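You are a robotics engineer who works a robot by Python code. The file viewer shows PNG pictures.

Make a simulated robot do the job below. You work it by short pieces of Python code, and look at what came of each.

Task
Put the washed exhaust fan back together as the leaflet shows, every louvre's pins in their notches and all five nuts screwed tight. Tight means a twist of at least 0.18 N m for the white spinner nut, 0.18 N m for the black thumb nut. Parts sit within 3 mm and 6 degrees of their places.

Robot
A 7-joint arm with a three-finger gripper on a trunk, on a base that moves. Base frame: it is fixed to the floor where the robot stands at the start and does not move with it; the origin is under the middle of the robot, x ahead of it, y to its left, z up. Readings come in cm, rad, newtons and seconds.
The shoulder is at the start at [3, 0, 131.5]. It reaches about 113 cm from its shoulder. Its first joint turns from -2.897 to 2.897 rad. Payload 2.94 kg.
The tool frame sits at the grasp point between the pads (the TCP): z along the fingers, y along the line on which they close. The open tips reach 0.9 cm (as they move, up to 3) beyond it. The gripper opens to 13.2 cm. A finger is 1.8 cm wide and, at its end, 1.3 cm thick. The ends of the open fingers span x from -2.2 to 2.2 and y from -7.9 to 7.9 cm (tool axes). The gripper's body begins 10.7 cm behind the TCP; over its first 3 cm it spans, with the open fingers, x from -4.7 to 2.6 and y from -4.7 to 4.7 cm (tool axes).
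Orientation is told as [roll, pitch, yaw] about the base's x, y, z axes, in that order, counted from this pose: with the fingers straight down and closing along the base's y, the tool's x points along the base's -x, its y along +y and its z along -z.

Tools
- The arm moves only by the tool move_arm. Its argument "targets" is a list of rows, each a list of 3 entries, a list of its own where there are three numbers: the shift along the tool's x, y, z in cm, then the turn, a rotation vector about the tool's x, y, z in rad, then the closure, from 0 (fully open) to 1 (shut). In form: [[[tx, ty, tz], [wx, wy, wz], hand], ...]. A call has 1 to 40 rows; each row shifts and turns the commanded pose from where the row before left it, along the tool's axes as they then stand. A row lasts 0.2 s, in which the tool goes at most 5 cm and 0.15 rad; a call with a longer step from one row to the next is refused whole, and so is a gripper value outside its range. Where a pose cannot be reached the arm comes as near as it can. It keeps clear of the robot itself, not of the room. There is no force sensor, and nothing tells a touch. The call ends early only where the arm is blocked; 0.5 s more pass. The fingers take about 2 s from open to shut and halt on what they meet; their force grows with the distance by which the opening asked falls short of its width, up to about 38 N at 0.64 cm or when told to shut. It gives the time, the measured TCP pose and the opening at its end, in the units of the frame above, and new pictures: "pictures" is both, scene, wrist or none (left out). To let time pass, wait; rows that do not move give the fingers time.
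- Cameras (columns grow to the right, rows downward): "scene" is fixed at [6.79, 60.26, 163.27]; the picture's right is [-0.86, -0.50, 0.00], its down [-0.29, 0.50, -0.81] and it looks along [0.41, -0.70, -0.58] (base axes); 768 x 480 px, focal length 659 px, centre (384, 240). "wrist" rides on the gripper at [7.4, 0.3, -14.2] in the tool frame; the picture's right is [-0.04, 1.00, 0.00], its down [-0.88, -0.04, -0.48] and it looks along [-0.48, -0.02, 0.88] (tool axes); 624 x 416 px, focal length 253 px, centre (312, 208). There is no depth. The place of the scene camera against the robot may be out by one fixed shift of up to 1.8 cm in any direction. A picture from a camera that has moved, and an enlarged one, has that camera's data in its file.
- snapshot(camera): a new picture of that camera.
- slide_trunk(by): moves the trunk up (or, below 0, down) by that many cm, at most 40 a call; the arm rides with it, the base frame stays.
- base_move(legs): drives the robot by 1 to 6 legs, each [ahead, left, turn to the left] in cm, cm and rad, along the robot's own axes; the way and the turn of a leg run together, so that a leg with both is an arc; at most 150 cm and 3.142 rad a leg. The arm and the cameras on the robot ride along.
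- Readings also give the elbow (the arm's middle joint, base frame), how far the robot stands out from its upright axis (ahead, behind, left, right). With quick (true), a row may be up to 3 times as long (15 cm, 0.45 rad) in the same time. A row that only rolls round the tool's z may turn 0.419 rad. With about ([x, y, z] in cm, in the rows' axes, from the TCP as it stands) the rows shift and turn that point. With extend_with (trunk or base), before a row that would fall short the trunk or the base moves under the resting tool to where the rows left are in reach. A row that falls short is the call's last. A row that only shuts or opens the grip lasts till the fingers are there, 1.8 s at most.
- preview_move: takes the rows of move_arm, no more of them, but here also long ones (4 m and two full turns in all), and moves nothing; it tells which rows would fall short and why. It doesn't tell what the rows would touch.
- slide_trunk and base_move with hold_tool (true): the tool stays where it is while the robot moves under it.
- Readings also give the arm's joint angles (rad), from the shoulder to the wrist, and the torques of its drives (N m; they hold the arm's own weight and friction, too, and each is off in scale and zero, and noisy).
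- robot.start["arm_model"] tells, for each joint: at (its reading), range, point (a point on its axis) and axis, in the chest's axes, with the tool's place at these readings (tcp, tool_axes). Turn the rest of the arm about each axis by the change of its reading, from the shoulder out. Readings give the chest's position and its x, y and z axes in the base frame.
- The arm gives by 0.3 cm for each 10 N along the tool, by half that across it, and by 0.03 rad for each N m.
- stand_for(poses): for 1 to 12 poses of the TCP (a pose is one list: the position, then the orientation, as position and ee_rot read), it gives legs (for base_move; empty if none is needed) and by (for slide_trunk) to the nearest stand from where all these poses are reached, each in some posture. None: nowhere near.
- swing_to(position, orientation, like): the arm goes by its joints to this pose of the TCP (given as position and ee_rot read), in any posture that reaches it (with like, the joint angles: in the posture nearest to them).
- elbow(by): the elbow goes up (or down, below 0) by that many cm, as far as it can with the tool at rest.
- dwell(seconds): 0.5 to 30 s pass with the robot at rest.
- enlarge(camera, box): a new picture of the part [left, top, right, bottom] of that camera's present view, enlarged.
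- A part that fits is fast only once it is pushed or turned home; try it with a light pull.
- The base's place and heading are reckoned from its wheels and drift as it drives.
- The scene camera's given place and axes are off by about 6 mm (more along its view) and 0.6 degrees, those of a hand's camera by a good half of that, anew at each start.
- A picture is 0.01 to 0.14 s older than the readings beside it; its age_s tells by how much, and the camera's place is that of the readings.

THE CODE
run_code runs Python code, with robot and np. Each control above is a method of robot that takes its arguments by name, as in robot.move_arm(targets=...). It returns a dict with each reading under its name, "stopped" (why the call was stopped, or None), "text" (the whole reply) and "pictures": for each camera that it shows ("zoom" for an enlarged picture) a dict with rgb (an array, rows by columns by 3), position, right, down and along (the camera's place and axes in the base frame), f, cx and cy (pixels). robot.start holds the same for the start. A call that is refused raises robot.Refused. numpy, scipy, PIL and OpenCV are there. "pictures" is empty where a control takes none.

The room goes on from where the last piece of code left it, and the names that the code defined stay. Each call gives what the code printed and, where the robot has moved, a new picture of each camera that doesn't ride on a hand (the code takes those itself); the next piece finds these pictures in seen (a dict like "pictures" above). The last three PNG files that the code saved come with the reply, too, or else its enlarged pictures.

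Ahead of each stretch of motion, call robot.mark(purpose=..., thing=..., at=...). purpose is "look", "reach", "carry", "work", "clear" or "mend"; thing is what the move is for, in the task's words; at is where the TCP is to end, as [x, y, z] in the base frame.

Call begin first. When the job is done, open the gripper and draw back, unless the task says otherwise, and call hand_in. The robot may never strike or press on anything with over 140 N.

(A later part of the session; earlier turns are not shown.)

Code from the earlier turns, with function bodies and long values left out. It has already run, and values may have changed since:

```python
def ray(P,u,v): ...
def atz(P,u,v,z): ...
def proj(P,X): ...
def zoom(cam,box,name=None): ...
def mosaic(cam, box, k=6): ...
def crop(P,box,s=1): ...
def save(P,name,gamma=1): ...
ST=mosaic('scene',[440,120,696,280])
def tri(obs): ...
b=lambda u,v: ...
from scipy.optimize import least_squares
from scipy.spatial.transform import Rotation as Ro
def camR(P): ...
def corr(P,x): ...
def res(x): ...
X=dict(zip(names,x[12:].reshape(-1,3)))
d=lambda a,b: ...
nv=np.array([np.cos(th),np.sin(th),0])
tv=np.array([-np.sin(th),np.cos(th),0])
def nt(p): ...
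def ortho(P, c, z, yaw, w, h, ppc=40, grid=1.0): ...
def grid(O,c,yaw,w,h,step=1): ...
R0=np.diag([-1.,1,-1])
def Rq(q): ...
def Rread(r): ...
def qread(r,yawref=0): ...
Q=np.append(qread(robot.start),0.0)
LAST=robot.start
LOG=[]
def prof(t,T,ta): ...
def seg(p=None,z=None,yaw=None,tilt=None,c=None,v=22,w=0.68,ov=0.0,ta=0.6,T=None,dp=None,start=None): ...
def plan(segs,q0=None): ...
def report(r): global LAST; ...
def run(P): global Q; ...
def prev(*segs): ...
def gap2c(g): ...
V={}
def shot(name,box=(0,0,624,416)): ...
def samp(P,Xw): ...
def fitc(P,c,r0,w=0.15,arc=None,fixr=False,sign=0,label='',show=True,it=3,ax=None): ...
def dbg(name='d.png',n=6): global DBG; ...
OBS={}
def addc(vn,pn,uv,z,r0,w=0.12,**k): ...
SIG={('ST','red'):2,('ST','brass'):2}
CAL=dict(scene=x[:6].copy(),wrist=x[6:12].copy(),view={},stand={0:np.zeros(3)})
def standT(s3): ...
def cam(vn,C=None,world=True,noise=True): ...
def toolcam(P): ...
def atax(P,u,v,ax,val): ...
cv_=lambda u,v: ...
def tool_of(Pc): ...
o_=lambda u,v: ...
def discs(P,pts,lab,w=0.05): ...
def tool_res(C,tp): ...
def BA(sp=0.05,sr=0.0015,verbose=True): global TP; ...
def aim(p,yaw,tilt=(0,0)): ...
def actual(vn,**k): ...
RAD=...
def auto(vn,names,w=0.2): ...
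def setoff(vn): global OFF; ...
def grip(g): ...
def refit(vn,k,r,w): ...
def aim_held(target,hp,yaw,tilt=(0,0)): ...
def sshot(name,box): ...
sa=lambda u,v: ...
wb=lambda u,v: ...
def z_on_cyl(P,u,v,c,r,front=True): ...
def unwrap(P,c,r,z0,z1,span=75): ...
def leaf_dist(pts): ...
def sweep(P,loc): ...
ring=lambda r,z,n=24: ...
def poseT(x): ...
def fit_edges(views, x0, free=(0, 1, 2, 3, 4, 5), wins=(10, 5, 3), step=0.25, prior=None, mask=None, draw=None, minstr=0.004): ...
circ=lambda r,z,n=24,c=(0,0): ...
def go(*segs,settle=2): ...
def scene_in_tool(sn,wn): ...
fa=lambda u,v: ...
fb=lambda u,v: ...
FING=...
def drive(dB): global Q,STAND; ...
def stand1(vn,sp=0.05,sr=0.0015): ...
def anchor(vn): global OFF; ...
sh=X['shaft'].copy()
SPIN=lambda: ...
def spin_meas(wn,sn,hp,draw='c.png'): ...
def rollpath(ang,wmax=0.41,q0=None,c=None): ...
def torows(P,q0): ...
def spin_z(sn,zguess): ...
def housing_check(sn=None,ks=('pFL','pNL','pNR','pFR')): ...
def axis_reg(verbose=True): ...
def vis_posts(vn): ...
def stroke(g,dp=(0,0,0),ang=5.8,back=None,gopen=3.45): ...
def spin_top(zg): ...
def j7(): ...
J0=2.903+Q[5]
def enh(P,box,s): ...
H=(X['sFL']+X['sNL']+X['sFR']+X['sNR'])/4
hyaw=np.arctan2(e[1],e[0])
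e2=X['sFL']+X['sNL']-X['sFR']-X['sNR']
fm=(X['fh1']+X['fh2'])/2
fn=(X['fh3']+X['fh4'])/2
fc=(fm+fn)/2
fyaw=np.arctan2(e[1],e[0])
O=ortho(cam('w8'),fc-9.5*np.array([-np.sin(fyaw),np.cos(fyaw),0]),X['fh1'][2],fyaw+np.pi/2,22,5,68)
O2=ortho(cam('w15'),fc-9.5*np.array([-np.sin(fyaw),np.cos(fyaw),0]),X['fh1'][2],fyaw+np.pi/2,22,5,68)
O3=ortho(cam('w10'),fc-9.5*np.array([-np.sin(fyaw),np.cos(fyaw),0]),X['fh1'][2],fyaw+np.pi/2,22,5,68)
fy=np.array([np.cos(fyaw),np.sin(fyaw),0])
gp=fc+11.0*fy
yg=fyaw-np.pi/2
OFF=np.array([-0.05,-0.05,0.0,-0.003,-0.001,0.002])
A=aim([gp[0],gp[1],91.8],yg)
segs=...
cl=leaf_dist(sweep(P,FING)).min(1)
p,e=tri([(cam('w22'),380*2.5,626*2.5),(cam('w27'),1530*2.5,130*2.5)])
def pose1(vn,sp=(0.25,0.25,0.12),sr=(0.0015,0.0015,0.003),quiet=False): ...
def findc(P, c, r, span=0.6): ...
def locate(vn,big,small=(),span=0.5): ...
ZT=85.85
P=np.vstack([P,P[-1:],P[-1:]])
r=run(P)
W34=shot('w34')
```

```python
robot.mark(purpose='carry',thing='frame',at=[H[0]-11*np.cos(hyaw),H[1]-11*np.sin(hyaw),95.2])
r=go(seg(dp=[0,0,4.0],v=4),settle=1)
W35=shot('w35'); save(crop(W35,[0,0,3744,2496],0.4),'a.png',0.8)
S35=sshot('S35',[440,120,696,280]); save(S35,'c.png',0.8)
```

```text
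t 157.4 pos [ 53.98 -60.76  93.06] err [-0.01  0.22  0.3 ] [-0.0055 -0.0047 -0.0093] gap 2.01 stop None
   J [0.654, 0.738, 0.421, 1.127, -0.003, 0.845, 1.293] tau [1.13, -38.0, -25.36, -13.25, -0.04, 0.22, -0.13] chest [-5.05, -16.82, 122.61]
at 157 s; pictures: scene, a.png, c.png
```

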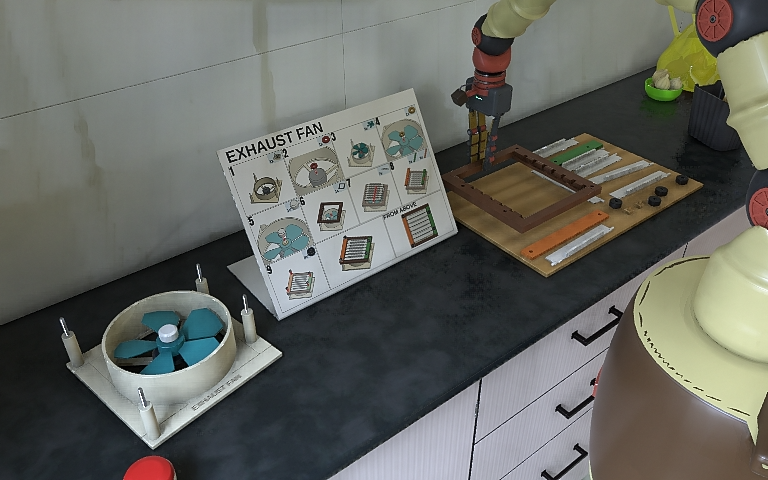

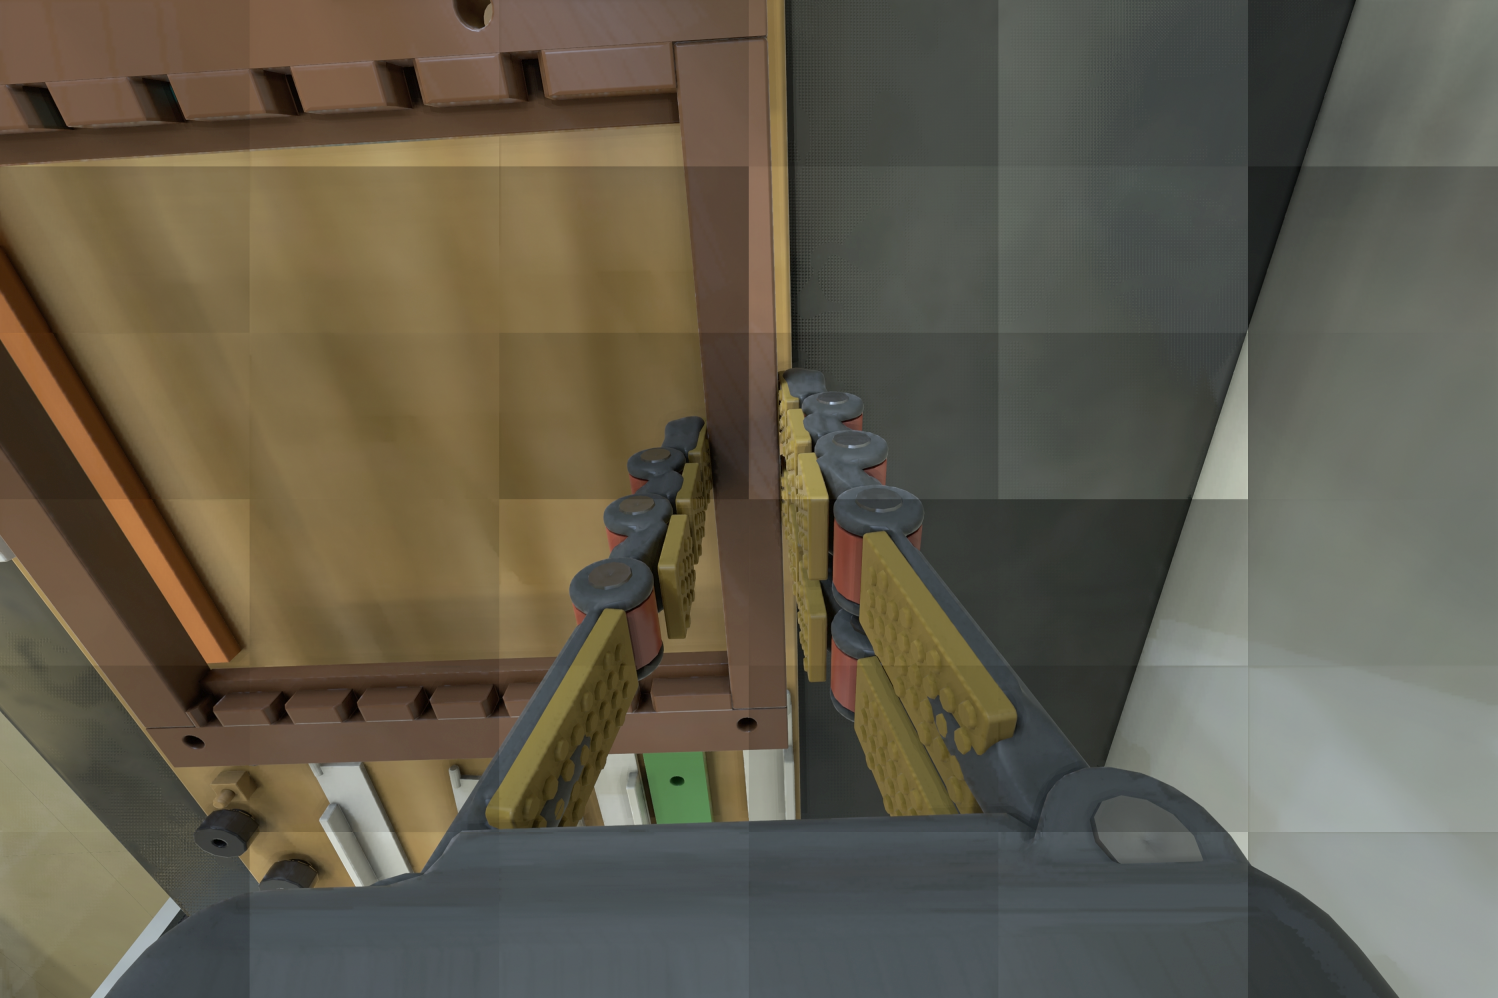

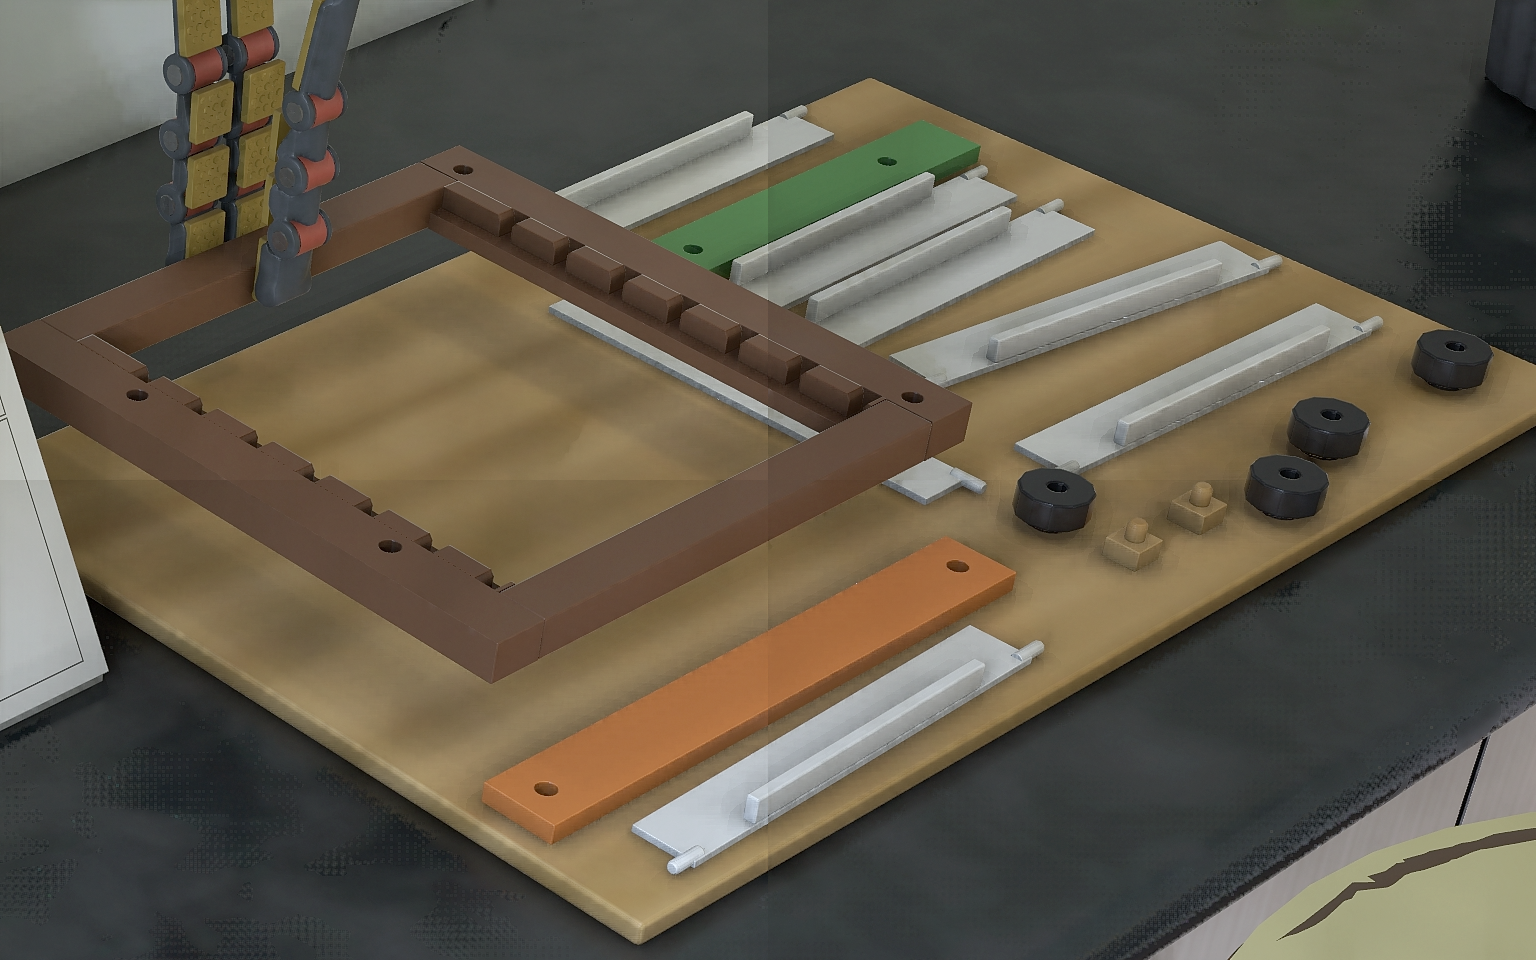

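```python
FH={'FL':[-10.6,10.5,0],'NL':[-10.6,-10.5,0],'FR':[10.6,6,0],'NR':[10.6,-6,0]}
def holes_pose(views,x0,holes,r0=0.365,span=0.4,prior=(1,1,1,.05,.05,.05),show=True):
    x=np.array(x0,float); ob=[]
    for P,ks in views:
        for k in ks:
            R,t=poseT(x); c=findc(P,R@holes[k]+t,r0,span); c,r_,e=fitc(P,c,r0,0.05,label=k,show=show); ob.append((P,np.array(holes[k],float),proj(P,c)))
    f=lambda y:np.concatenate([(proj(P,poseT(y)[0]@p+y[:3])-uv)/0.6 for P,p,uv in ob]+[(y-x)/prior])
    s=least_squares(f,x,x_scale=[1,1,1,.1,.1,.1]); print('pose',s.x[:3].round(3),s.x[3:5].round(4),np.degrees(s.x[5]).round(2),'res',(np.linalg.norm(s.fun[:-6].reshape(-1,2),axis=1)*0.6).round(1))
    return s.x
def in_tool(x,wn):
    pt,Rt=tool_of(cam(wn)); R,t=poseT(x); return Rt.T@R,Rt.T@(t-pt)
locate('w35',['gr1','nutC'])
xf=holes_pose([(cam('S35'),['FL','NL','FR','NR']),(cam('w35'),['FL','NL'])],[fc[0],fc[1],fc[2]+4.1,0,0,fyaw+np.pi/2]); dbg()
Rh,ph=in_tool(xf,'w35'); print(ph,Ro.from_matrix(Rh@R0).as_rotvec() if 0 else Rh.round(4))
def q_from(Rt,pt,c,yawref):
    return np.append(qread(dict(position=pt,ee_rot=Ro.from_matrix(Rt@R0).as_euler('xyz')),yawref),c)
def tool_for(x,Rh,ph,yawref):
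    R,t=poseT(x); Rt=R@Rh.T; return q_from(Rt,t-Rt@ph,Q[6],yawref)
def plan_about(segs,ph):
    q0=Q.copy(); q0[:3]=Q[:3]+Rq(Q)@ph; k=1.0
    while True:
        ss=[dict(s_,v=s_['v']/k,w=s_['w']/k,ov=s_['ov']*k,ta=s_['ta']*k,start=None if s_['start'] is None else s_['start']*k) for s_ in segs]
        P=plan(ss,q0); P[:,:3]-=np.array([Rq(p)@ph for p in P]); rows=torows(P,Q)
        if max(np.linalg.norm(r[0]) for r in rows)<4.98: return P
        k*=1.04
psi=hyaw-np.pi/2
qt=tool_for([H[0],H[1],98.3,0,0,psi],Rh,ph,np.radians(80)); OFF=np.array([-0.03,-0.03,-0.03,-0.008,0.0,0.001]); qt[:6]-=OFF; print(qt)
ct=qt[:3]+Rq(qt)@ph
segs=[seg(z=100.3,v=14),seg(dp=-12.5*nv,v=12,start=0.3),seg(p=(ct-15*nv)[:2],v=17,start=0.7),seg(yaw=qt[5],tilt=qt[3:5],w=0.68,start=0.9),seg(dp=15*nv,v=12,ov=1.7,ta=0.8),seg(z=ct[2],v=5,ov=0.3)]
P=plan_about(segs,ph); print(len(P)); print(robot.preview_move(targets=torows(P,Q))['text'])
FR_=np.array([[x,y,z] for x in np.linspace(-12,12,7) for y in np.linspace(-12,12,7) for z in(0,-1.6) if max(abs(x),abs(y))==12])@Rh.T+ph
SW=sweep(P,np.vstack([FR_,FING])); print(leaf_dist(SW).min(1).round(1)); b=np.array([*LAST['robot x, y, heading'][:2]])
print('body',np.linalg.norm(SW[...,:2]-b,axis=2).min().round(1),'max n',(SW@nv).max().round(1))
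print(np.array([np.append(nt(p[:3]+Rq(p)@ph),round(np.degrees(p[5]))) for p in P[::2]]))
```

```text
w35 noise [ 0.1046 -0.0323  0.0215 -0.0002 -0.0004 -0.0013] res {'gr1': 0.1, 'nutC': 0.1}
off [ 0.03   -0.03    0.2538 -0.0084 -0.0061 -0.0044]
Traceback (most recent call last):
  File "code83", line 13, in <module>
    xf=holes_pose([(cam('S35'),['FL','NL','FR','NR']),(cam('w35'),['FL','NL'])],[fc[0],fc[1],fc[2]+4.1,0,0,fyaw+np.pi/2]); dbg()
TypeError: holes_pose() missing 1 required positional argument: 'holes'
at 157 s; pictures: none, as the robot has not moved
```

```python
xf=holes_pose([(cam('S35'),['FL','NL','FR','NR']),(cam('w35'),['FL','NL'])],[fc[0],fc[1],fc[2]+4.1,0,0,fyaw+np.pi/2],FH); dbg()
Rh,ph=in_tool(xf,'w35'); print(ph,Rh.round(4))
def q_from(Rt,pt,c,yawref):
    return np.append(qread(dict(position=pt,ee_rot=Ro.from_matrix(Rt@R0).as_euler('xyz')),yawref),c)
def tool_for(x,Rh,ph,yawref):
    R,t=poseT(x); Rt=R@Rh.T; return q_from(Rt,t-Rt@ph,Q[6],yawref)
def plan_about(segs,ph):
    q0=Q.copy(); q0[:3]=Q[:3]+Rq(Q)@ph; k=1.0
    while True:
        ss=[dict(s_,v=s_['v']/k,w=s_['w']/k,ov=s_['ov']*k,ta=s_['ta']*k,start=None if s_['start'] is None else s_['start']*k) for s_ in segs]
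        P=plan(ss,q0); P[:,:3]-=np.array([Rq(p)@ph for p in P]); rows=torows(P,Q)
        if max(np.linalg.norm(r[0]) for r in rows)<4.98: return P
        k*=1.04
psi=hyaw-np.pi/2
qt=tool_for([H[0],H[1],98.3,0,0,psi],Rh,ph,np.radians(80)); OFF=np.array([-0.03,-0.03,-0.03,-0.008,0.0,0.001]); qt[:6]-=OFF; print(qt)
ct=qt[:3]+Rq(qt)@ph
segs=[seg(z=100.3,v=14),seg(dp=-12.5*nv,v=12,start=0.3),seg(p=(ct-15*nv)[:2],v=17,start=0.7),seg(yaw=qt[5],tilt=qt[3:5],w=0.68,start=0.9),seg(dp=15*nv,v=12,ov=1.7,ta=0.8),seg(z=ct[2],v=5,ov=0.3)]
P=plan_about(segs,ph); print(len(P)); print(robot.preview_move(targets=torows(P[:40],Q))['text'])
FR_=np.array([[x,y,z] for x in np.linspace(-12,12,7) for y in np.linspace(-12,12,7) for z in(0,-1.6) if max(abs(x),abs(y))==12])@Rh.T+ph
SW=sweep(P,np.vstack([FR_,FING])); print(leaf_dist(SW).min(1).round(1)); b=np.array([*LAST['robot x, y, heading'][:2]])
print('body',np.linalg.norm(SW[...,:2]-b,axis=2).min().round(1),'max n',(SW@nv).max().round(1))
print(np.array([np.append(nt(p[:3]+Rq(p)@ph),round(np.degrees(p[5]))) for p in P[::2]]))
```

```text
pose [ 43.771 -56.95   91.383] [-0.0043 -0.0096] 68.35 res [2.1 0.8 0.3 0.3 0.8 0.3]
[ -0.02975695 -11.03337631   1.57474019] [[ 1.     -0.0024 -0.0057]
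 [-0.0024 -1.     -0.0052]
 [-0.0057  0.0052 -1.    ]]
[62.81449571 15.6830364  99.84711536  0.01265735 -0.00616039  1.3856044   1.        ]
40
every row is in reach
[4.  4.1 4.1 4.1 3.8 3.2 5.  5.3 5.8 5.7 5.5 4.  3.8 3.9 4.3 4.8 5.6 6.5 7.7 7.4 6.3 5.3 4.6 4.1 3.8 6.  8.7 9.9 9.9 7.8 5.9 5.7 6.8 7.1 6.9 6.8 6.8 6.8 6.7
 6.6]
body 31.0 max n 77.9
[[  61.22  -37.5    91.41 -112.  ]
 [  60.86  -37.5    94.64 -112.  ]
 [  57.55  -37.18   99.21 -112.  ]
 [  53.21  -32.95  100.3  -108.  ]
 [  49.47  -26.79  100.3   -95.  ]
 [  48.75  -20.63  100.3   -81.  ]
 [  48.77  -14.47  100.3   -67.  ]
 [  48.78   -8.32  100.3   -52.  ]
 [  48.79   -2.16  100.3   -38.  ]
 [  48.8     4.    100.3   -24.  ]
 [  48.81   10.16  100.3   -10.  ]
 [  48.83   16.32  100.3     4.  ]
 [  48.84   22.47  100.3    18.  ]
 [  48.95   28.63  100.3    32.  ]
 [  50.91   34.79  100.3    46.  ]
 [  55.04   38.91  100.3    60.  ]
 [  59.39   39.19  100.3    74.  ]
 [  62.93   39.19  100.3    79.  ]
 [  63.87   39.19   99.96   79.  ]
 [  63.87   39.19   98.45   79.  ]]
at 157 s; pictures: scene, d.png
```

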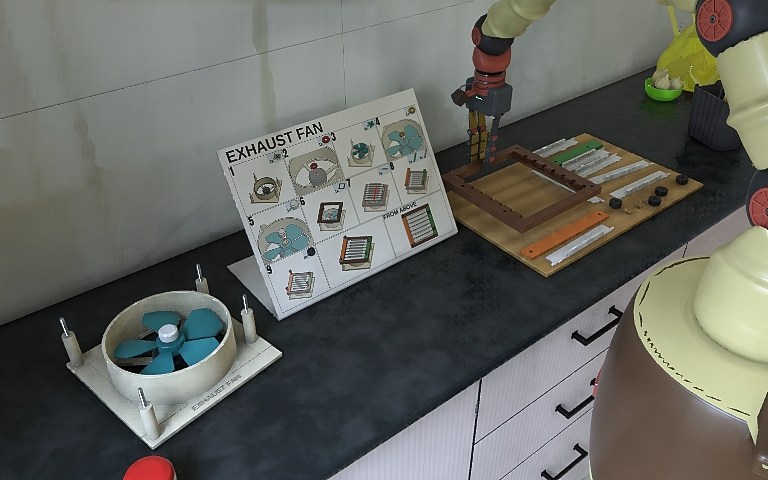

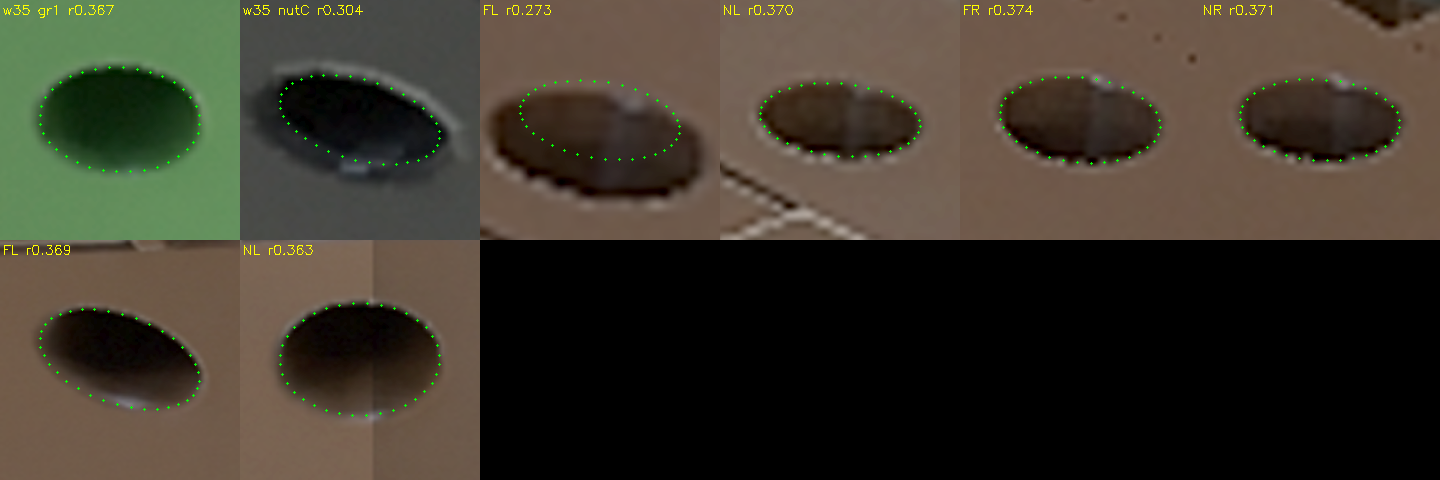

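```python
r=run(P); r=robot.dwell(seconds=0.5); report(r)
W36=shot('w36'); save(crop(W36,[0,0,3744,2496],0.4),'a.png',0.8)
S36=sshot('S36',[30,235,286,475]); save(crop(S36,[0,0,1536,1440],0.9),'c.png',0.8)
```

```text
t 166.6 pos [63.06 16.04 99.76] err [ 0.25  0.36 -0.09] [-0.0028 -0.0008 -0.0036] gap 2.01 stop None
   J [-0.464, 0.686, 0.382, 1.101, 0.007, 0.953, -0.929] tau [0.89, -39.16, -26.22, -13.74, -0.15, -0.05, 0.06] chest [-4.95, -15.95, 122.6]
t 167.1 pos [63.04 16.06 99.74] err [ 0.23  0.38 -0.11] [-0.0028 -0.0008 -0.0036] gap 2.01 stop None
   J [-0.464, 0.688, 0.382, 1.101, 0.007, 0.955, -0.929] tau [1.05, -39.03, -26.44, -14.26, -0.09, -0.15, -0.1] chest [-4.96, -15.94, 122.6]
at 167 s; pictures: scene, a.png, c.png
```

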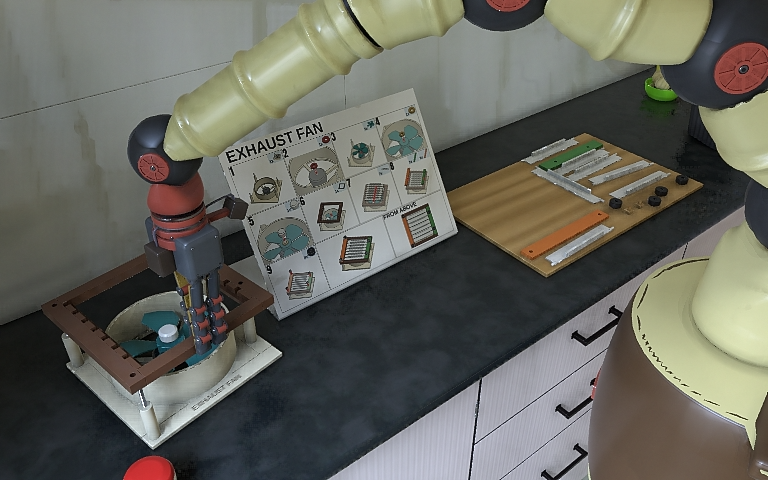

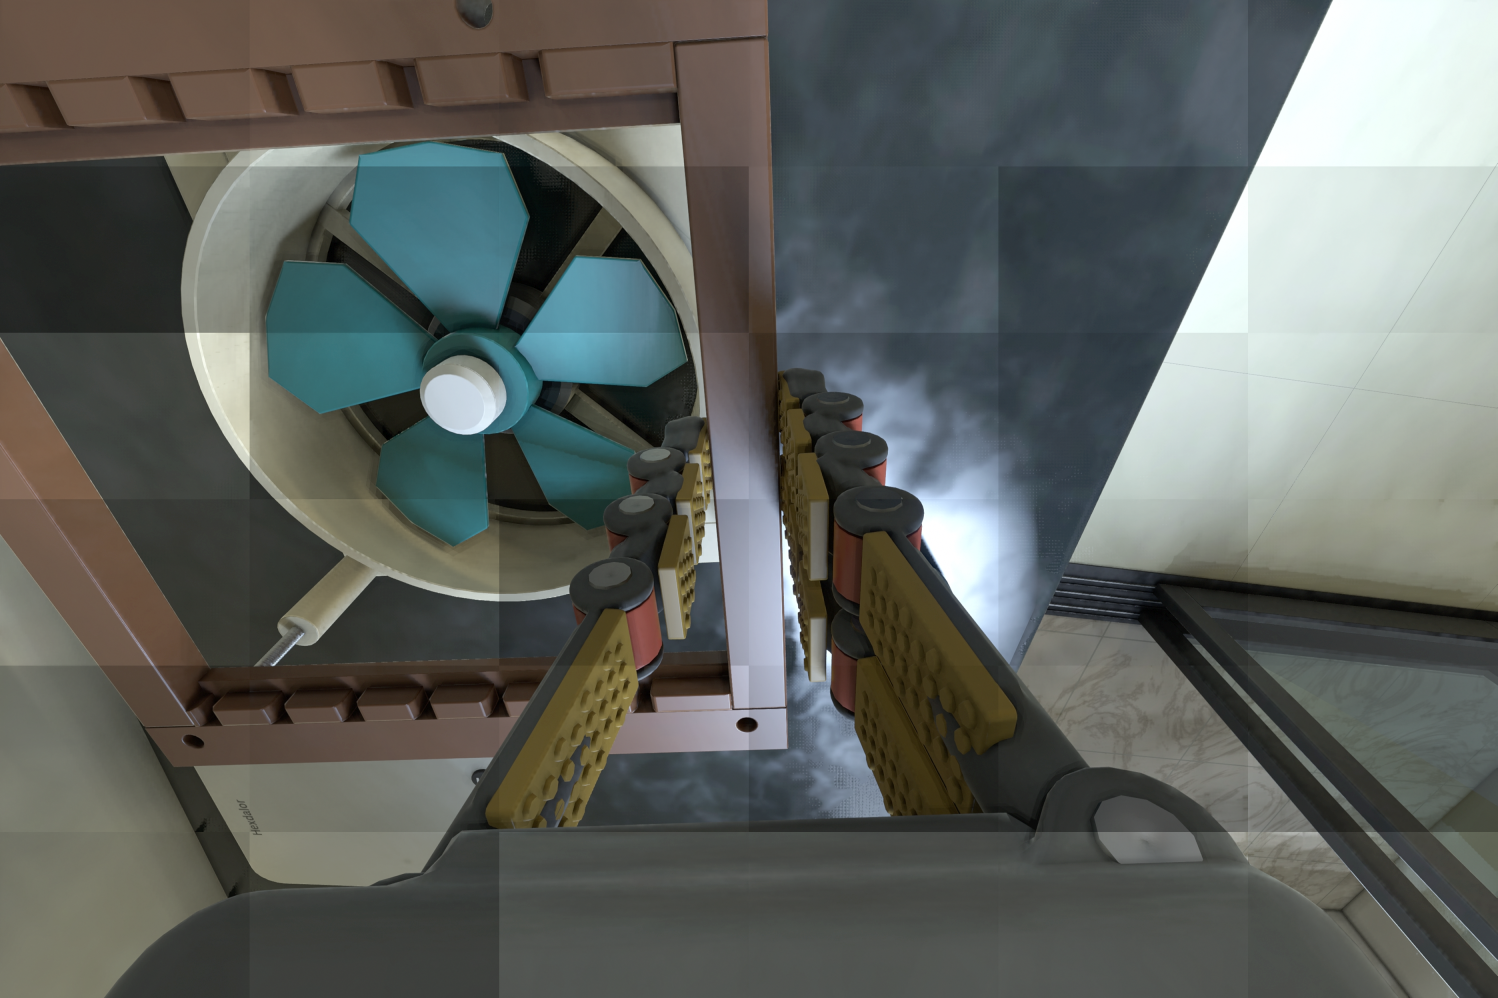

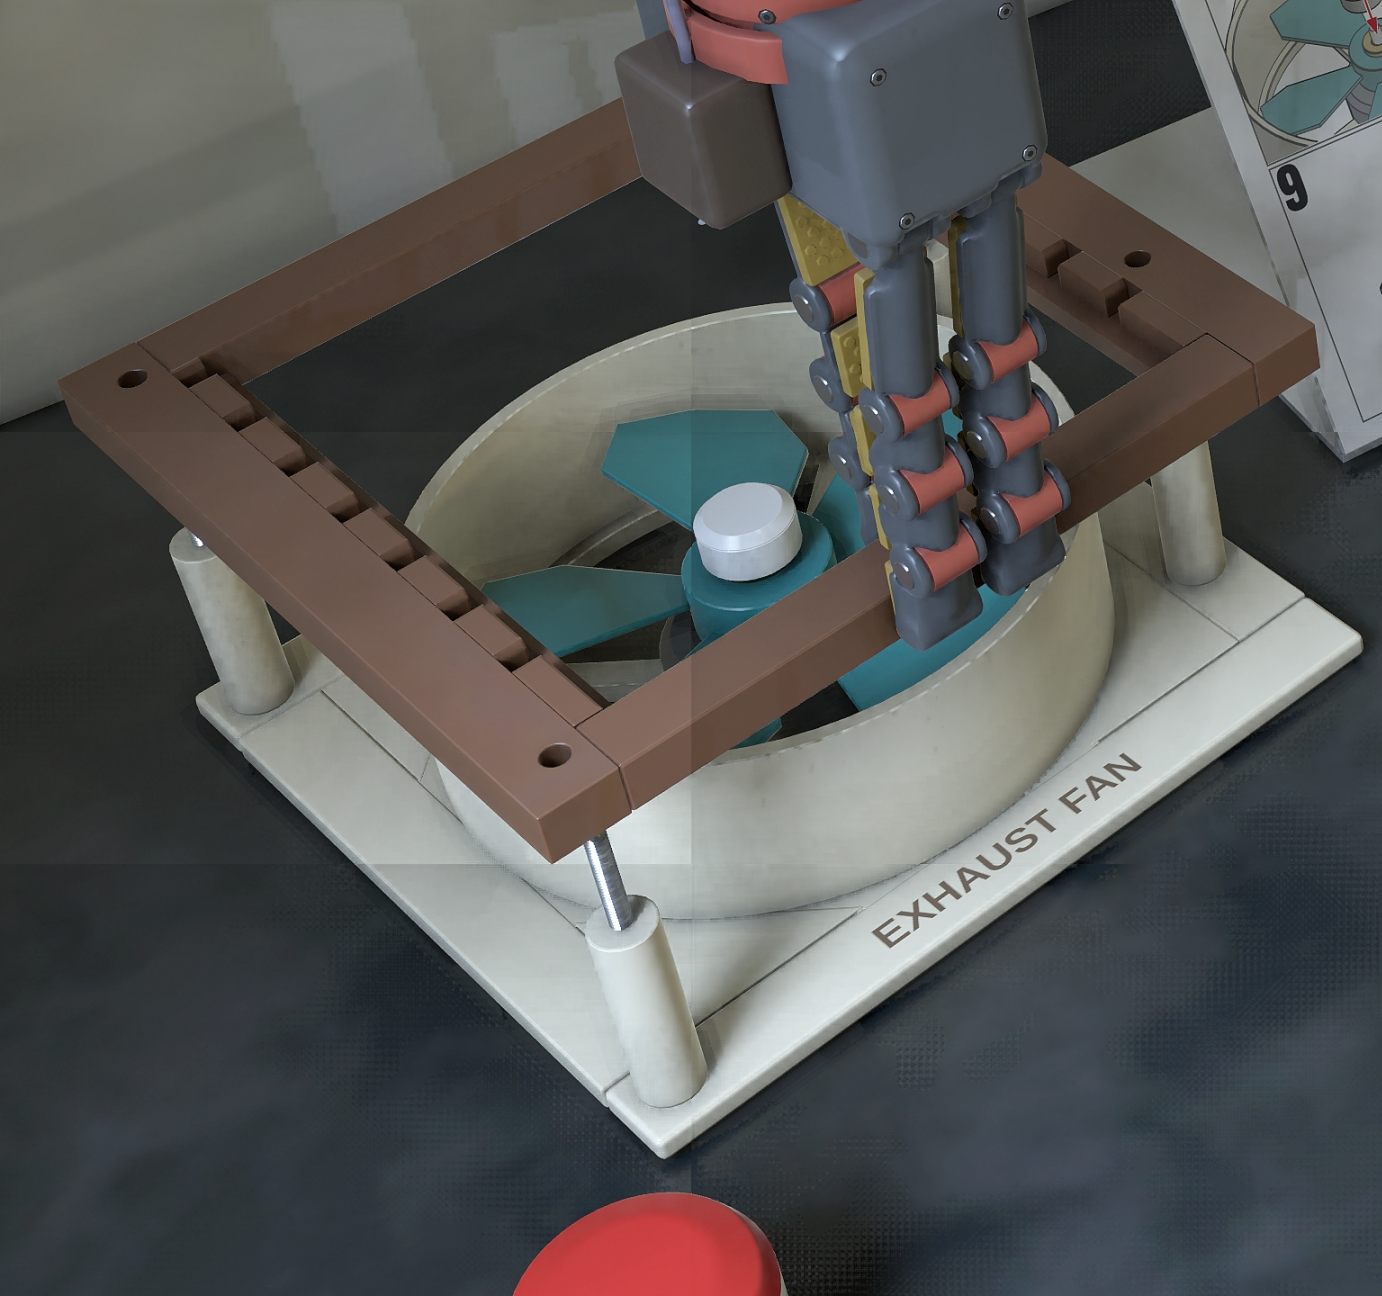

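```python
X['spinT']=np.array([*X['shaft'][:2],92.245]); RAD['spinT']=1.095
for z in (91.6,91.8,92.0):
    for v in('w17','w22','w4'):
        c,r_,e=fitc(cam(v),[*H[:2],z],9.5,0.5,show=False,it=4); print(z,v,(c-H)[:2].round(2),round(r_,2),round(e,3),end=' | ')
    print()
def joint(wn,sn,x0,holes,wk,sk,r0=0.365,span=0.4,prior=(1,1,1,.05,.05,.05),extra=()):
    x=np.array(x0,float); R,t=poseT(x); ob=[]
    for vn,ks in ((wn,wk),(sn,sk)):
        P=cam(vn)
        for k in ks:
            c=findc(P,R@holes[k]+t,r0,span); c,r_,e=fitc(P,c,r0,0.09,label=vn+k); ob.append((vn,np.array(holes[k],float),proj(P,c)))
    ps=[p for (v,p) in OBS if v==wn]; Xs=np.array([X[p] for p in ps]); UV=np.array([OBS[(wn,p)] for p in ps]); SG=np.array([SIG.get((wn,p),0.7) for p in ps])[:,None]
    def f(y):
        CAL['view'][wn]=y[6:]; C={wn:cam(wn),sn:cam(sn)}; R,t=poseT(y)
        return np.concatenate([(proj(C[v],R@p+t)-uv)/0.6 for v,p,uv in ob]+[((proj(C[wn],Xs)-UV)/SG).ravel(),(y[:6]-x)/prior,y[6:]/[.25,.25,.12,.0015,.0015,.003]])
    s=least_squares(f,np.r_[x,CAL['view'].get(wn,np.zeros(6))],x_scale=[1,1,1,.1,.1,.1]*2,loss='soft_l1',f_scale=2); f(s.x)
    sd=np.sqrt(np.diag(np.linalg.inv(s.jac.T@s.jac)))
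    print('pose',s.x[:3].round(3),s.x[3:5].round(4),np.degrees(s.x[5]).round(2),'sd',sd[:6].round(3),'res',(np.linalg.norm(s.fun[:2*len(ob)].reshape(-1,2),axis=1)*0.6).round(1),'view',s.x[6:].round(4))
    return s.x[:6]
def hole_err(x,holes,th_=1.6):
    R,t=poseT(x)
    for k,p in holes.items(): print('  ',k,(R@(np.array(p)-[0,0,th_])+t-X['s'+k]).round(3))
locate('w36',['spinT','pFL'])
pt,Rt=tool_of(cam('w36')); t0=pt+Rt@ph
xf=joint('w36','S36',[*t0,0,0,psi],FH,['FL','NL'],['FL','NL','NR']); hole_err(xf,FH); dbg()
```

```text
91.6 w17 [ 0.11 -0.05] 9.28 0.011 | 91.6 w22 [-0.09 -0.24] 9.5 0.041 | 91.6 w4 [-0.11  0.09] 9.73 0.006 | 
91.8 w17 [ 0.11 -0.28] 9.46 0.047 | 91.8 w22 [-0.07 -0.01] 9.63 0.008 | 91.8 w4 [-0.06  0.04] 9.64 0.006 | 
92.0 w17 [-0.01  0.02] 9.56 0.006 | 92.0 w22 [-0.01 -0.01] 9.55 0.009 | 92.0 w4 [-0.01 -0.  ] 9.54 0.007 | 
w36 noise [ 0.0649 -0.1482 -0.0059 -0.0001 -0.      0.    ] res {'spinT': 0.0, 'pFL': 0.1}
off [ 0.1327  0.2089 -0.1304 -0.0008  0.0028 -0.0019]
pose [73.748 13.886 98.184] [0.0054 0.0024] -100.71 sd [0.02  0.012 0.022 0.001 0.001 0.001] res [0.1 0.2 0.3 0.3 0.1] view [ 0.026  -0.1675  0.0261 -0.0004 -0.0008  0.0008]
   FL [0.139 0.154 1.036]
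   NL [0.181 0.256 1.113]
   FR [0.023 0.219 0.95 ]
   NR [0.051 0.276 0.994]
at 167 s; pictures: d.png
```

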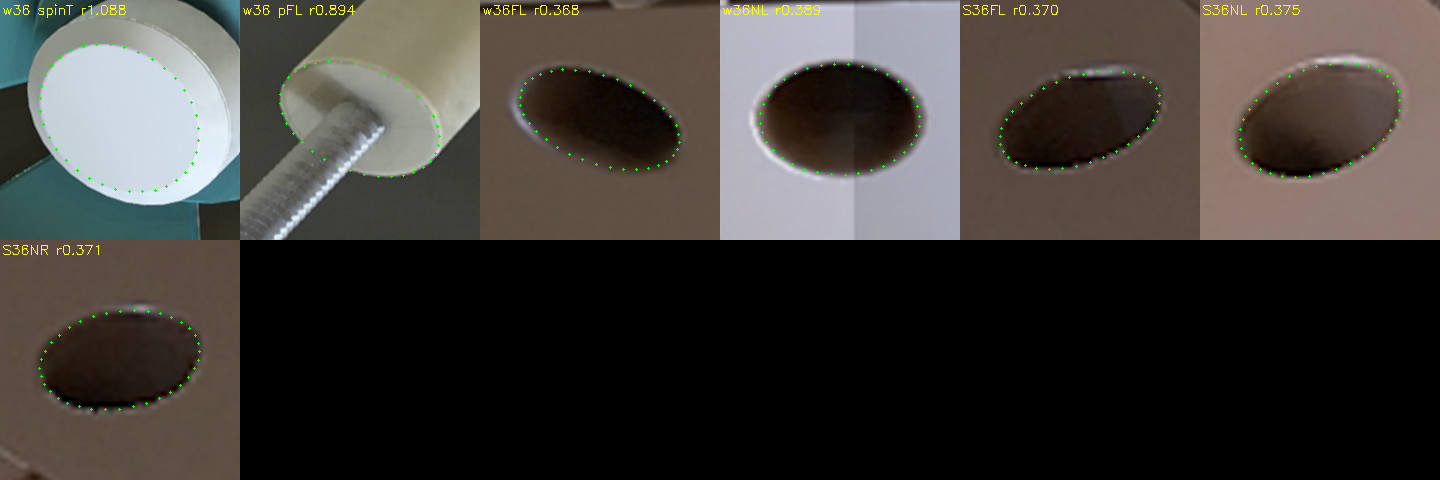

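```python
def nudge(x,target_xy,target_yaw,dz,v=2,settle=1,gain=1.0):
    dy=(target_yaw-x[5]+np.pi)%(2*np.pi)-np.pi; c=np.array(x[:3]); tcp=Q[:3]+OFF[:3]
    Rz=Ro.from_rotvec([0,0,dy]).as_matrix(); dp=Rz@(tcp-c)+c-tcp+np.array([target_xy[0]-x[0],target_xy[1]-x[1],0]); dp[:2]*=gain; dp[2]=dz
    print('nudge',dp.round(3),round(dy,4)); return go(seg(dp=dp,yaw=Q[5]+dy,v=v),settle=settle)
setoff('w36'); r=nudge(xf,H,psi,-0.78)
W37=shot('w37'); S37=sshot('S37',[30,235,286,395])
locate('w37',['spinT','pFL']); xf=joint('w37','S37',[H[0],H[1],xf[2]-0.78,xf[3],xf[4],psi],FH,['FL','NL'],['FL','NL','NR']); hole_err(xf,FH); dbg()
```

```text
OFF [ 0.0987  0.1878 -0.0987 -0.0011  0.002  -0.0011]
nudge [-0.112 -0.273 -0.78 ] 0.0051
t 168.4 pos [62.9  15.69 99.04] err [ 0.2   0.28 -0.03] [-0.0066 -0.0051 -0.0008] gap 2.01 stop None
   J [-0.461, 0.686, 0.391, 1.11, 0.002, 0.935, -0.937] tau [2.02, -37.64, -26.63, -14.7, -0.01, -0.06, -0.03] chest [-4.98, -15.95, 122.6]
w37 noise [ 0.0434 -0.0572  0.015   0.     -0.0001 -0.0001] res {'spinT': 0.0, 'pFL': 0.1}
off [ 0.0969  0.1088 -0.0781 -0.0043 -0.0013  0.002 ]
pose [73.64  13.612 97.493] [ 0.0024 -0.0014] -100.2 sd [0.02  0.012 0.021 0.001 0.001 0.001] res [0.2 0.1 0.6 0.2 0.1] view [ 0.0196 -0.0708  0.0397 -0.     -0.0006  0.0004]
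   FL [-0.038 -0.017  0.367]
   NL [-0.03  -0.097  0.353]
   FR [ 0.023 -0.025  0.31 ]
   NR [ 0.031 -0.072  0.302]
at 168 s; pictures: scene, d.png
```

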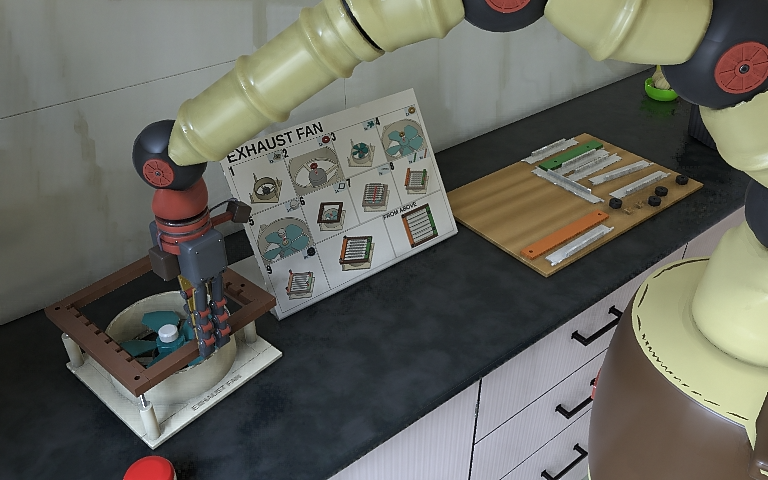

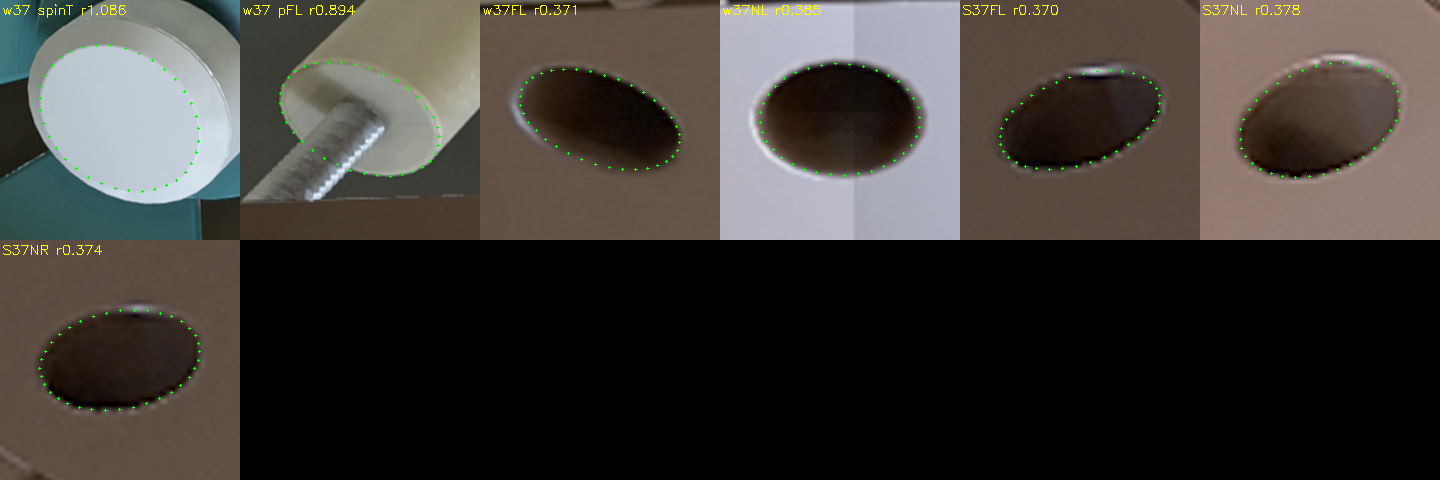

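```python
r=go(seg(dp=[0.0,0.04,-0.95],v=1.5),settle=0)
S38=sshot('S38',[30,235,286,395])
x2=holes_pose([(cam('S38'),['FL','NL','NR'])],[H[0],H[1],xf[2]-0.95,xf[3],xf[4],psi],FH,prior=(.05,.05,.3,.02,.02,.003)); DBG=[]
if abs(x2[2]-(xf[2]-0.95))<0.13 and np.abs(x2[3:5]).max()<0.012:
    r=go(seg(dp=[0,0,-(x2[2]-93.85)],v=2.5),settle=0)
    S38=sshot('S38',[30,245,286,405]); save(S38,'c.png',0.8)
```

```text
t 170.0 pos [63.01 15.78 97.93] err [ 0.31  0.33 -0.19] [-0.0064 -0.0041 -0.0008] gap 2.01 stop None
   J [-0.463, 0.696, 0.398, 1.108, 0.003, 0.922, -0.937] tau [0.79, -38.66, -26.28, -14.07, -0.11, 0.0, -0.03] chest [-4.96, -15.94, 122.6]
pose [73.615 13.639 96.458] [ 0.0031 -0.001 ] -100.22 res [0.1 0.1 0.1]
t 172.1 pos [62.93 15.8  95.47] err [ 0.23  0.35 -0.04] [-0.0044 -0.0045 -0.0018] gap 2.01 stop None
   J [-0.461, 0.724, 0.412, 1.103, 0.005, 0.883, -0.941] tau [3.6, -37.71, -25.21, -12.79, -0.51, 0.25, -0.06] chest [-4.97, -15.9, 122.6]
at 172 s; pictures: scene, c.png
```

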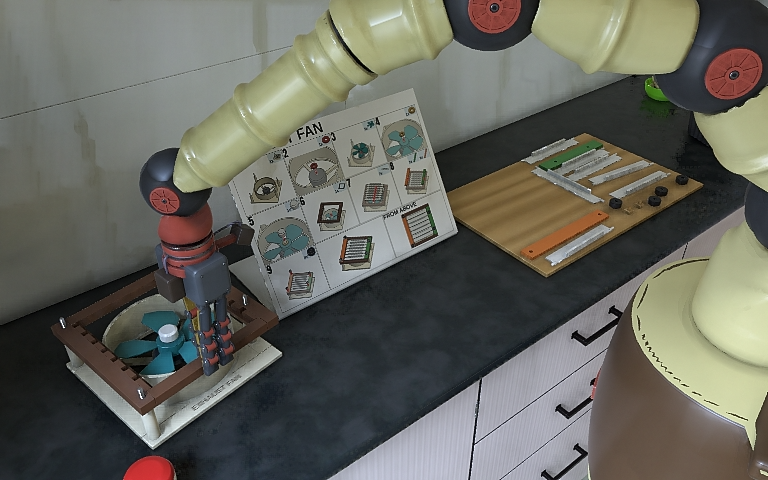

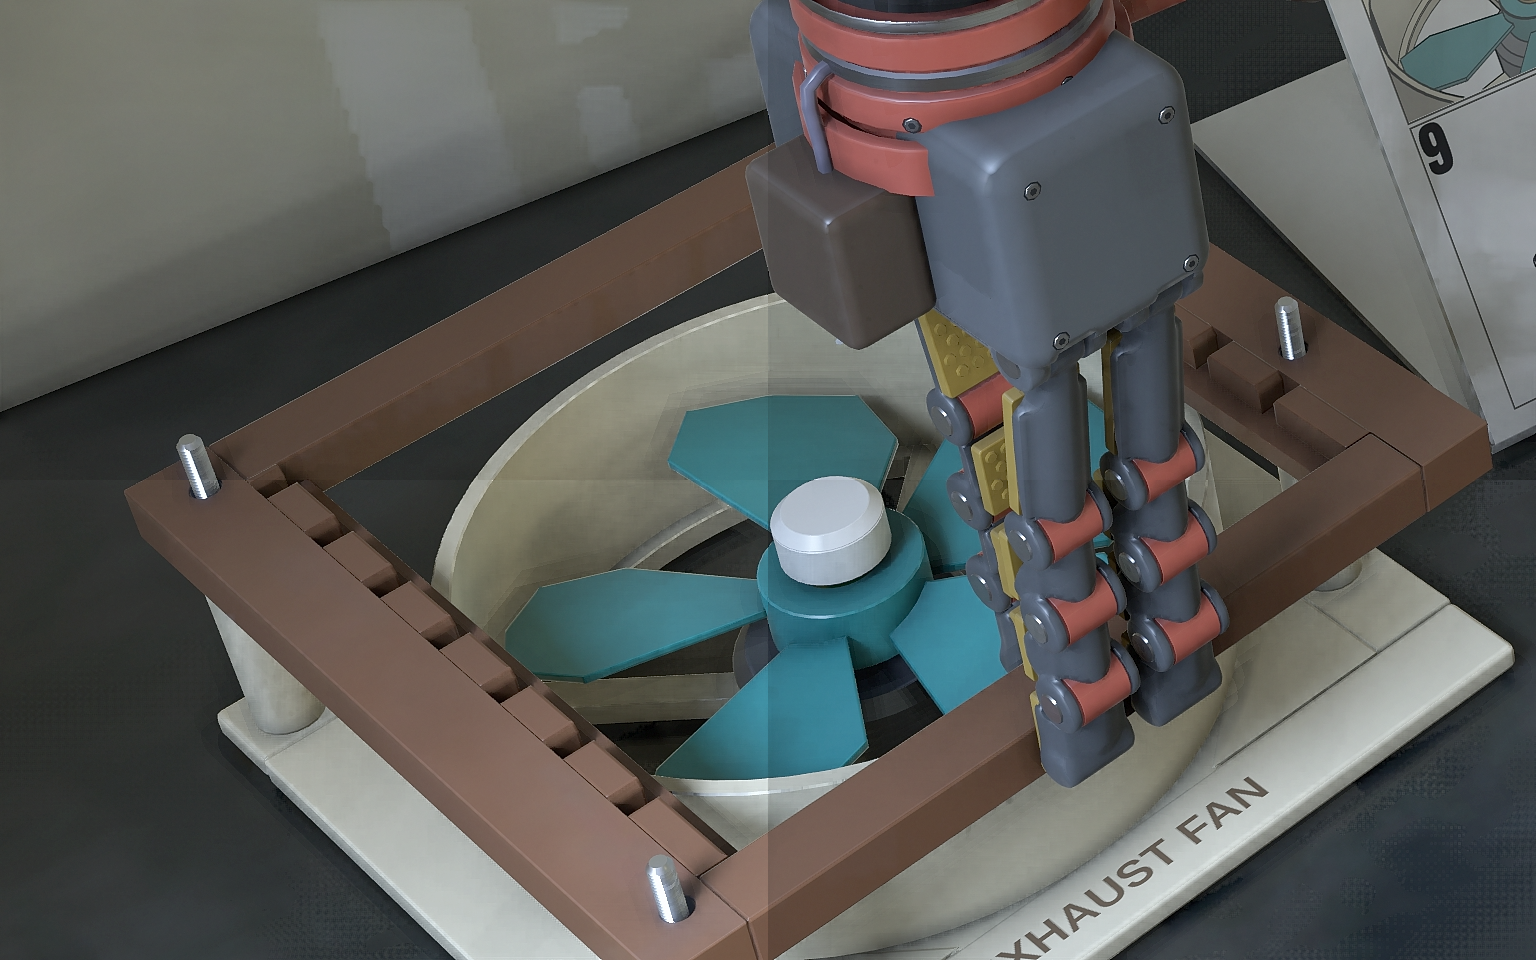

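```python
P=plan([seg(dp=[0,0,-0.12],v=1)]); P=np.vstack([P,P[-1:]]); P[-1,6]=gap2c(2.9); r=run(P)
def box_contours(boxes,o,skip=()):
    # boxes: list of (lo,hi) in object frame; o: camera position in object frame
    out=[]
    for bi,(lo,hi) in enumerate(boxes):
        B=np.array([lo,hi],float)
        for a in range(3):
            b,c=[i for i in range(3) if i!=a]
            for sb in(0,1):
                for sc in(0,1):
                    fb=(o[b]-B[sb,b])*(2*sb-1)>0; fc_=(o[c]-B[sc,c])*(2*sc-1)>0
                    if fb==fc_: continue
                    p=np.zeros((2,3)); p[:,a]=B[:,a]; p[:,b]=B[sb,b]; p[:,c]=B[sc,c]
                    if (bi,'bottom') in skip and p[:,2].max()<=B[0,2]+1e-6: continue
                    n=max(1,int(abs(B[1,a]-B[0,a])/0.6))
                    for i in range(n):
                        s0=p[0]+(p[1]-p[0])*i/n; s1=p[0]+(p[1]-p[0])*(i+1)/n; m=(s0+s1)/2
                        if not any(hit(m,o,bb) for j,bb in enumerate(boxes) if j!=bi): out.append((s0,s1))
    return out
def hit(p,o,bb,eps=0.02):
    d_=o-p; d_=np.where(np.abs(d_)<1e-9,1e-9,d_); t0=(np.array(bb[0])-eps-p)/d_; t1=(np.array(bb[1])+eps-p)/d_
    a=np.minimum(t0,t1).max(); b=np.maximum(t0,t1).min(); return b>max(a,0.002) and a<1
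LD=np.array([8.85,-2.25,0.25,0.25,5.9,0.25,1.25])
def lboxes(D=None):
    Lp,ya,yb,tp_,Lr,wr,hr=LD if D is None else D
    return [([-Lp,ya,0],[Lp,yb,tp_]),([-Lr,-wr,tp_],[Lr,wr,hr]),([-Lp-0.8,-0.22,0.02],[-Lp+0.5,0.22,0.46]),([Lp-0.5,-0.22,0.02],[Lp+0.8,0.22,0.46])]
def lsegs(P,x,D=None):
    R,t=poseT(x); o=R.T@(P['position']-t); B=lboxes(D); S_=box_contours(B,o,skip=[(1,'bottom')])
    def ispin(s_): m=(s_[0]+s_[1])/2; return abs(m[0])>B[0][1][0]-0.55 and m[1]>-0.3
    return [s_ for s_ in S_ if not ispin(s_)]
def finger_mask(vns):
    info=[]
    for vn in vns:
        if V[vn]['stand']<0: info.append(None); continue
        pt,Rt=tool_of(cam(vn)); info.append((pt,Rt,toolcam(V[vn])['position'],V[vn]['read']['finger_gap']/2))
    def m(vi,Xw,uv):
        if info[vi] is None: return np.ones(len(Xw),bool)
        pt,Rt,o,g=info[vi]; q=(Xw-pt)@Rt; ok=uv[:,1]<2020-0.02*np.abs(uv[:,0]-1900)
        for z in np.arange(-10.5,3.1,0.25):
            s_=(z-o[2])/(q[:,2]-o[2]); w=o+s_[:,None]*(q-o); k=max(0,-5-z)/6; yi=g-0.1+k*(3.2-g-1.0); yo=g+(2.3 if z<1 else 1.5)+k*(3.2-g-1.0)
            blk=((w[:,1]>yi)&(w[:,1]<yo)&(np.abs(w[:,0]-0.05)<2.55))|((-w[:,1]>yi)&(-w[:,1]<yo)&(np.abs(w[:,0]-0.05)<1.25))
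            ok&=~(blk&(s_<1))
        return ok
    return m
ntw=lambda n,t,z:n*nv+t*tv+np.array([0,0,z])
LV={'L1':[*ntw(42.47,-36.13,ZT),0,0,np.radians(69.8)],'L2':[*ntw(59.6,-52.7,ZT),0,0,np.radians(158.4)],'L3':[*ntw(48.35,-64.95,ZT),0,0,np.radians(66)],'L4':[*ntw(54.6,-66.0,ZT),0,0,np.radians(61)],
    'L5':[*ntw(61.5,-63.4,ZT),0,0,np.radians(-111.6)],'L6':[*ntw(65.2,-63.4,ZT),0,0,np.radians(-111.6)],'L7':[*ntw(73.05,-62.2,ZT),0,0,np.radians(-111.6)]}
S39=sshot('S39',[440,120,696,280])
LVIEWS={'L1':['w0','w1','S39'],'L2':['w0','w1','w15','S39'],'L3':['w1','w2','S39'],'L4':['w2','w1','S39'],'L5':['w2','w15','S39'],'L6':['w15','w19','S39'],'L7':['w19','w2','S39']}
for k in LV:
    vs=LVIEWS[k]; print(k,end=' ')
    LV[k]=fit_edges([(cam(v),lsegs(cam(v),LV[k])) for v in vs],LV[k],free=(0,1,5),wins=(14,7,4),mask=finger_mask(vs),draw={'L7':['a.png',None,None],'L3':[None,'b.png',None],'L1':[None,None,'c.png']}.get(k))
```

```text
t 173.2 pos [62.95 15.47 95.24] err [ 0.25  0.02 -0.15] [-0.0024  0.0012 -0.0037] gap 2.94 stop None
   J [-0.457, 0.731, 0.408, 1.096, 0.012, 0.89, -0.944] tau [0.68, -37.27, -24.11, -12.83, 0.09, 0.14, -0.07] chest [-5.0, -15.97, 122.6]
L1 fit [ 26.727 -48.802  85.85 ] [0. 0.] 69.89 med 0.55 n 520
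L2 fit [ 36.848 -70.604  85.85 ] [0. 0.] 158.4 med 0.41 n 505
L3 fit [ 21.903 -77.882  85.85 ] [0. 0.] 65.95 med 0.84 n 471
L4 fit [ 27.152 -81.211  85.85 ] [0. 0.] 60.7 med 1.0 n 444
L5 fit [ 34.587 -81.2    85.85 ] [0. 0.] -111.55 med 0.31 n 360
L6 fit [ 38.053 -82.522  85.85 ] [0. 0.] -111.57 med 0.73 n 357
L7 fit [ 46.067 -84.202  85.85 ] [0. 0.] -111.43 med 0.61 n 333
at 173 s; pictures: scene, c.png, b.png, a.png
```

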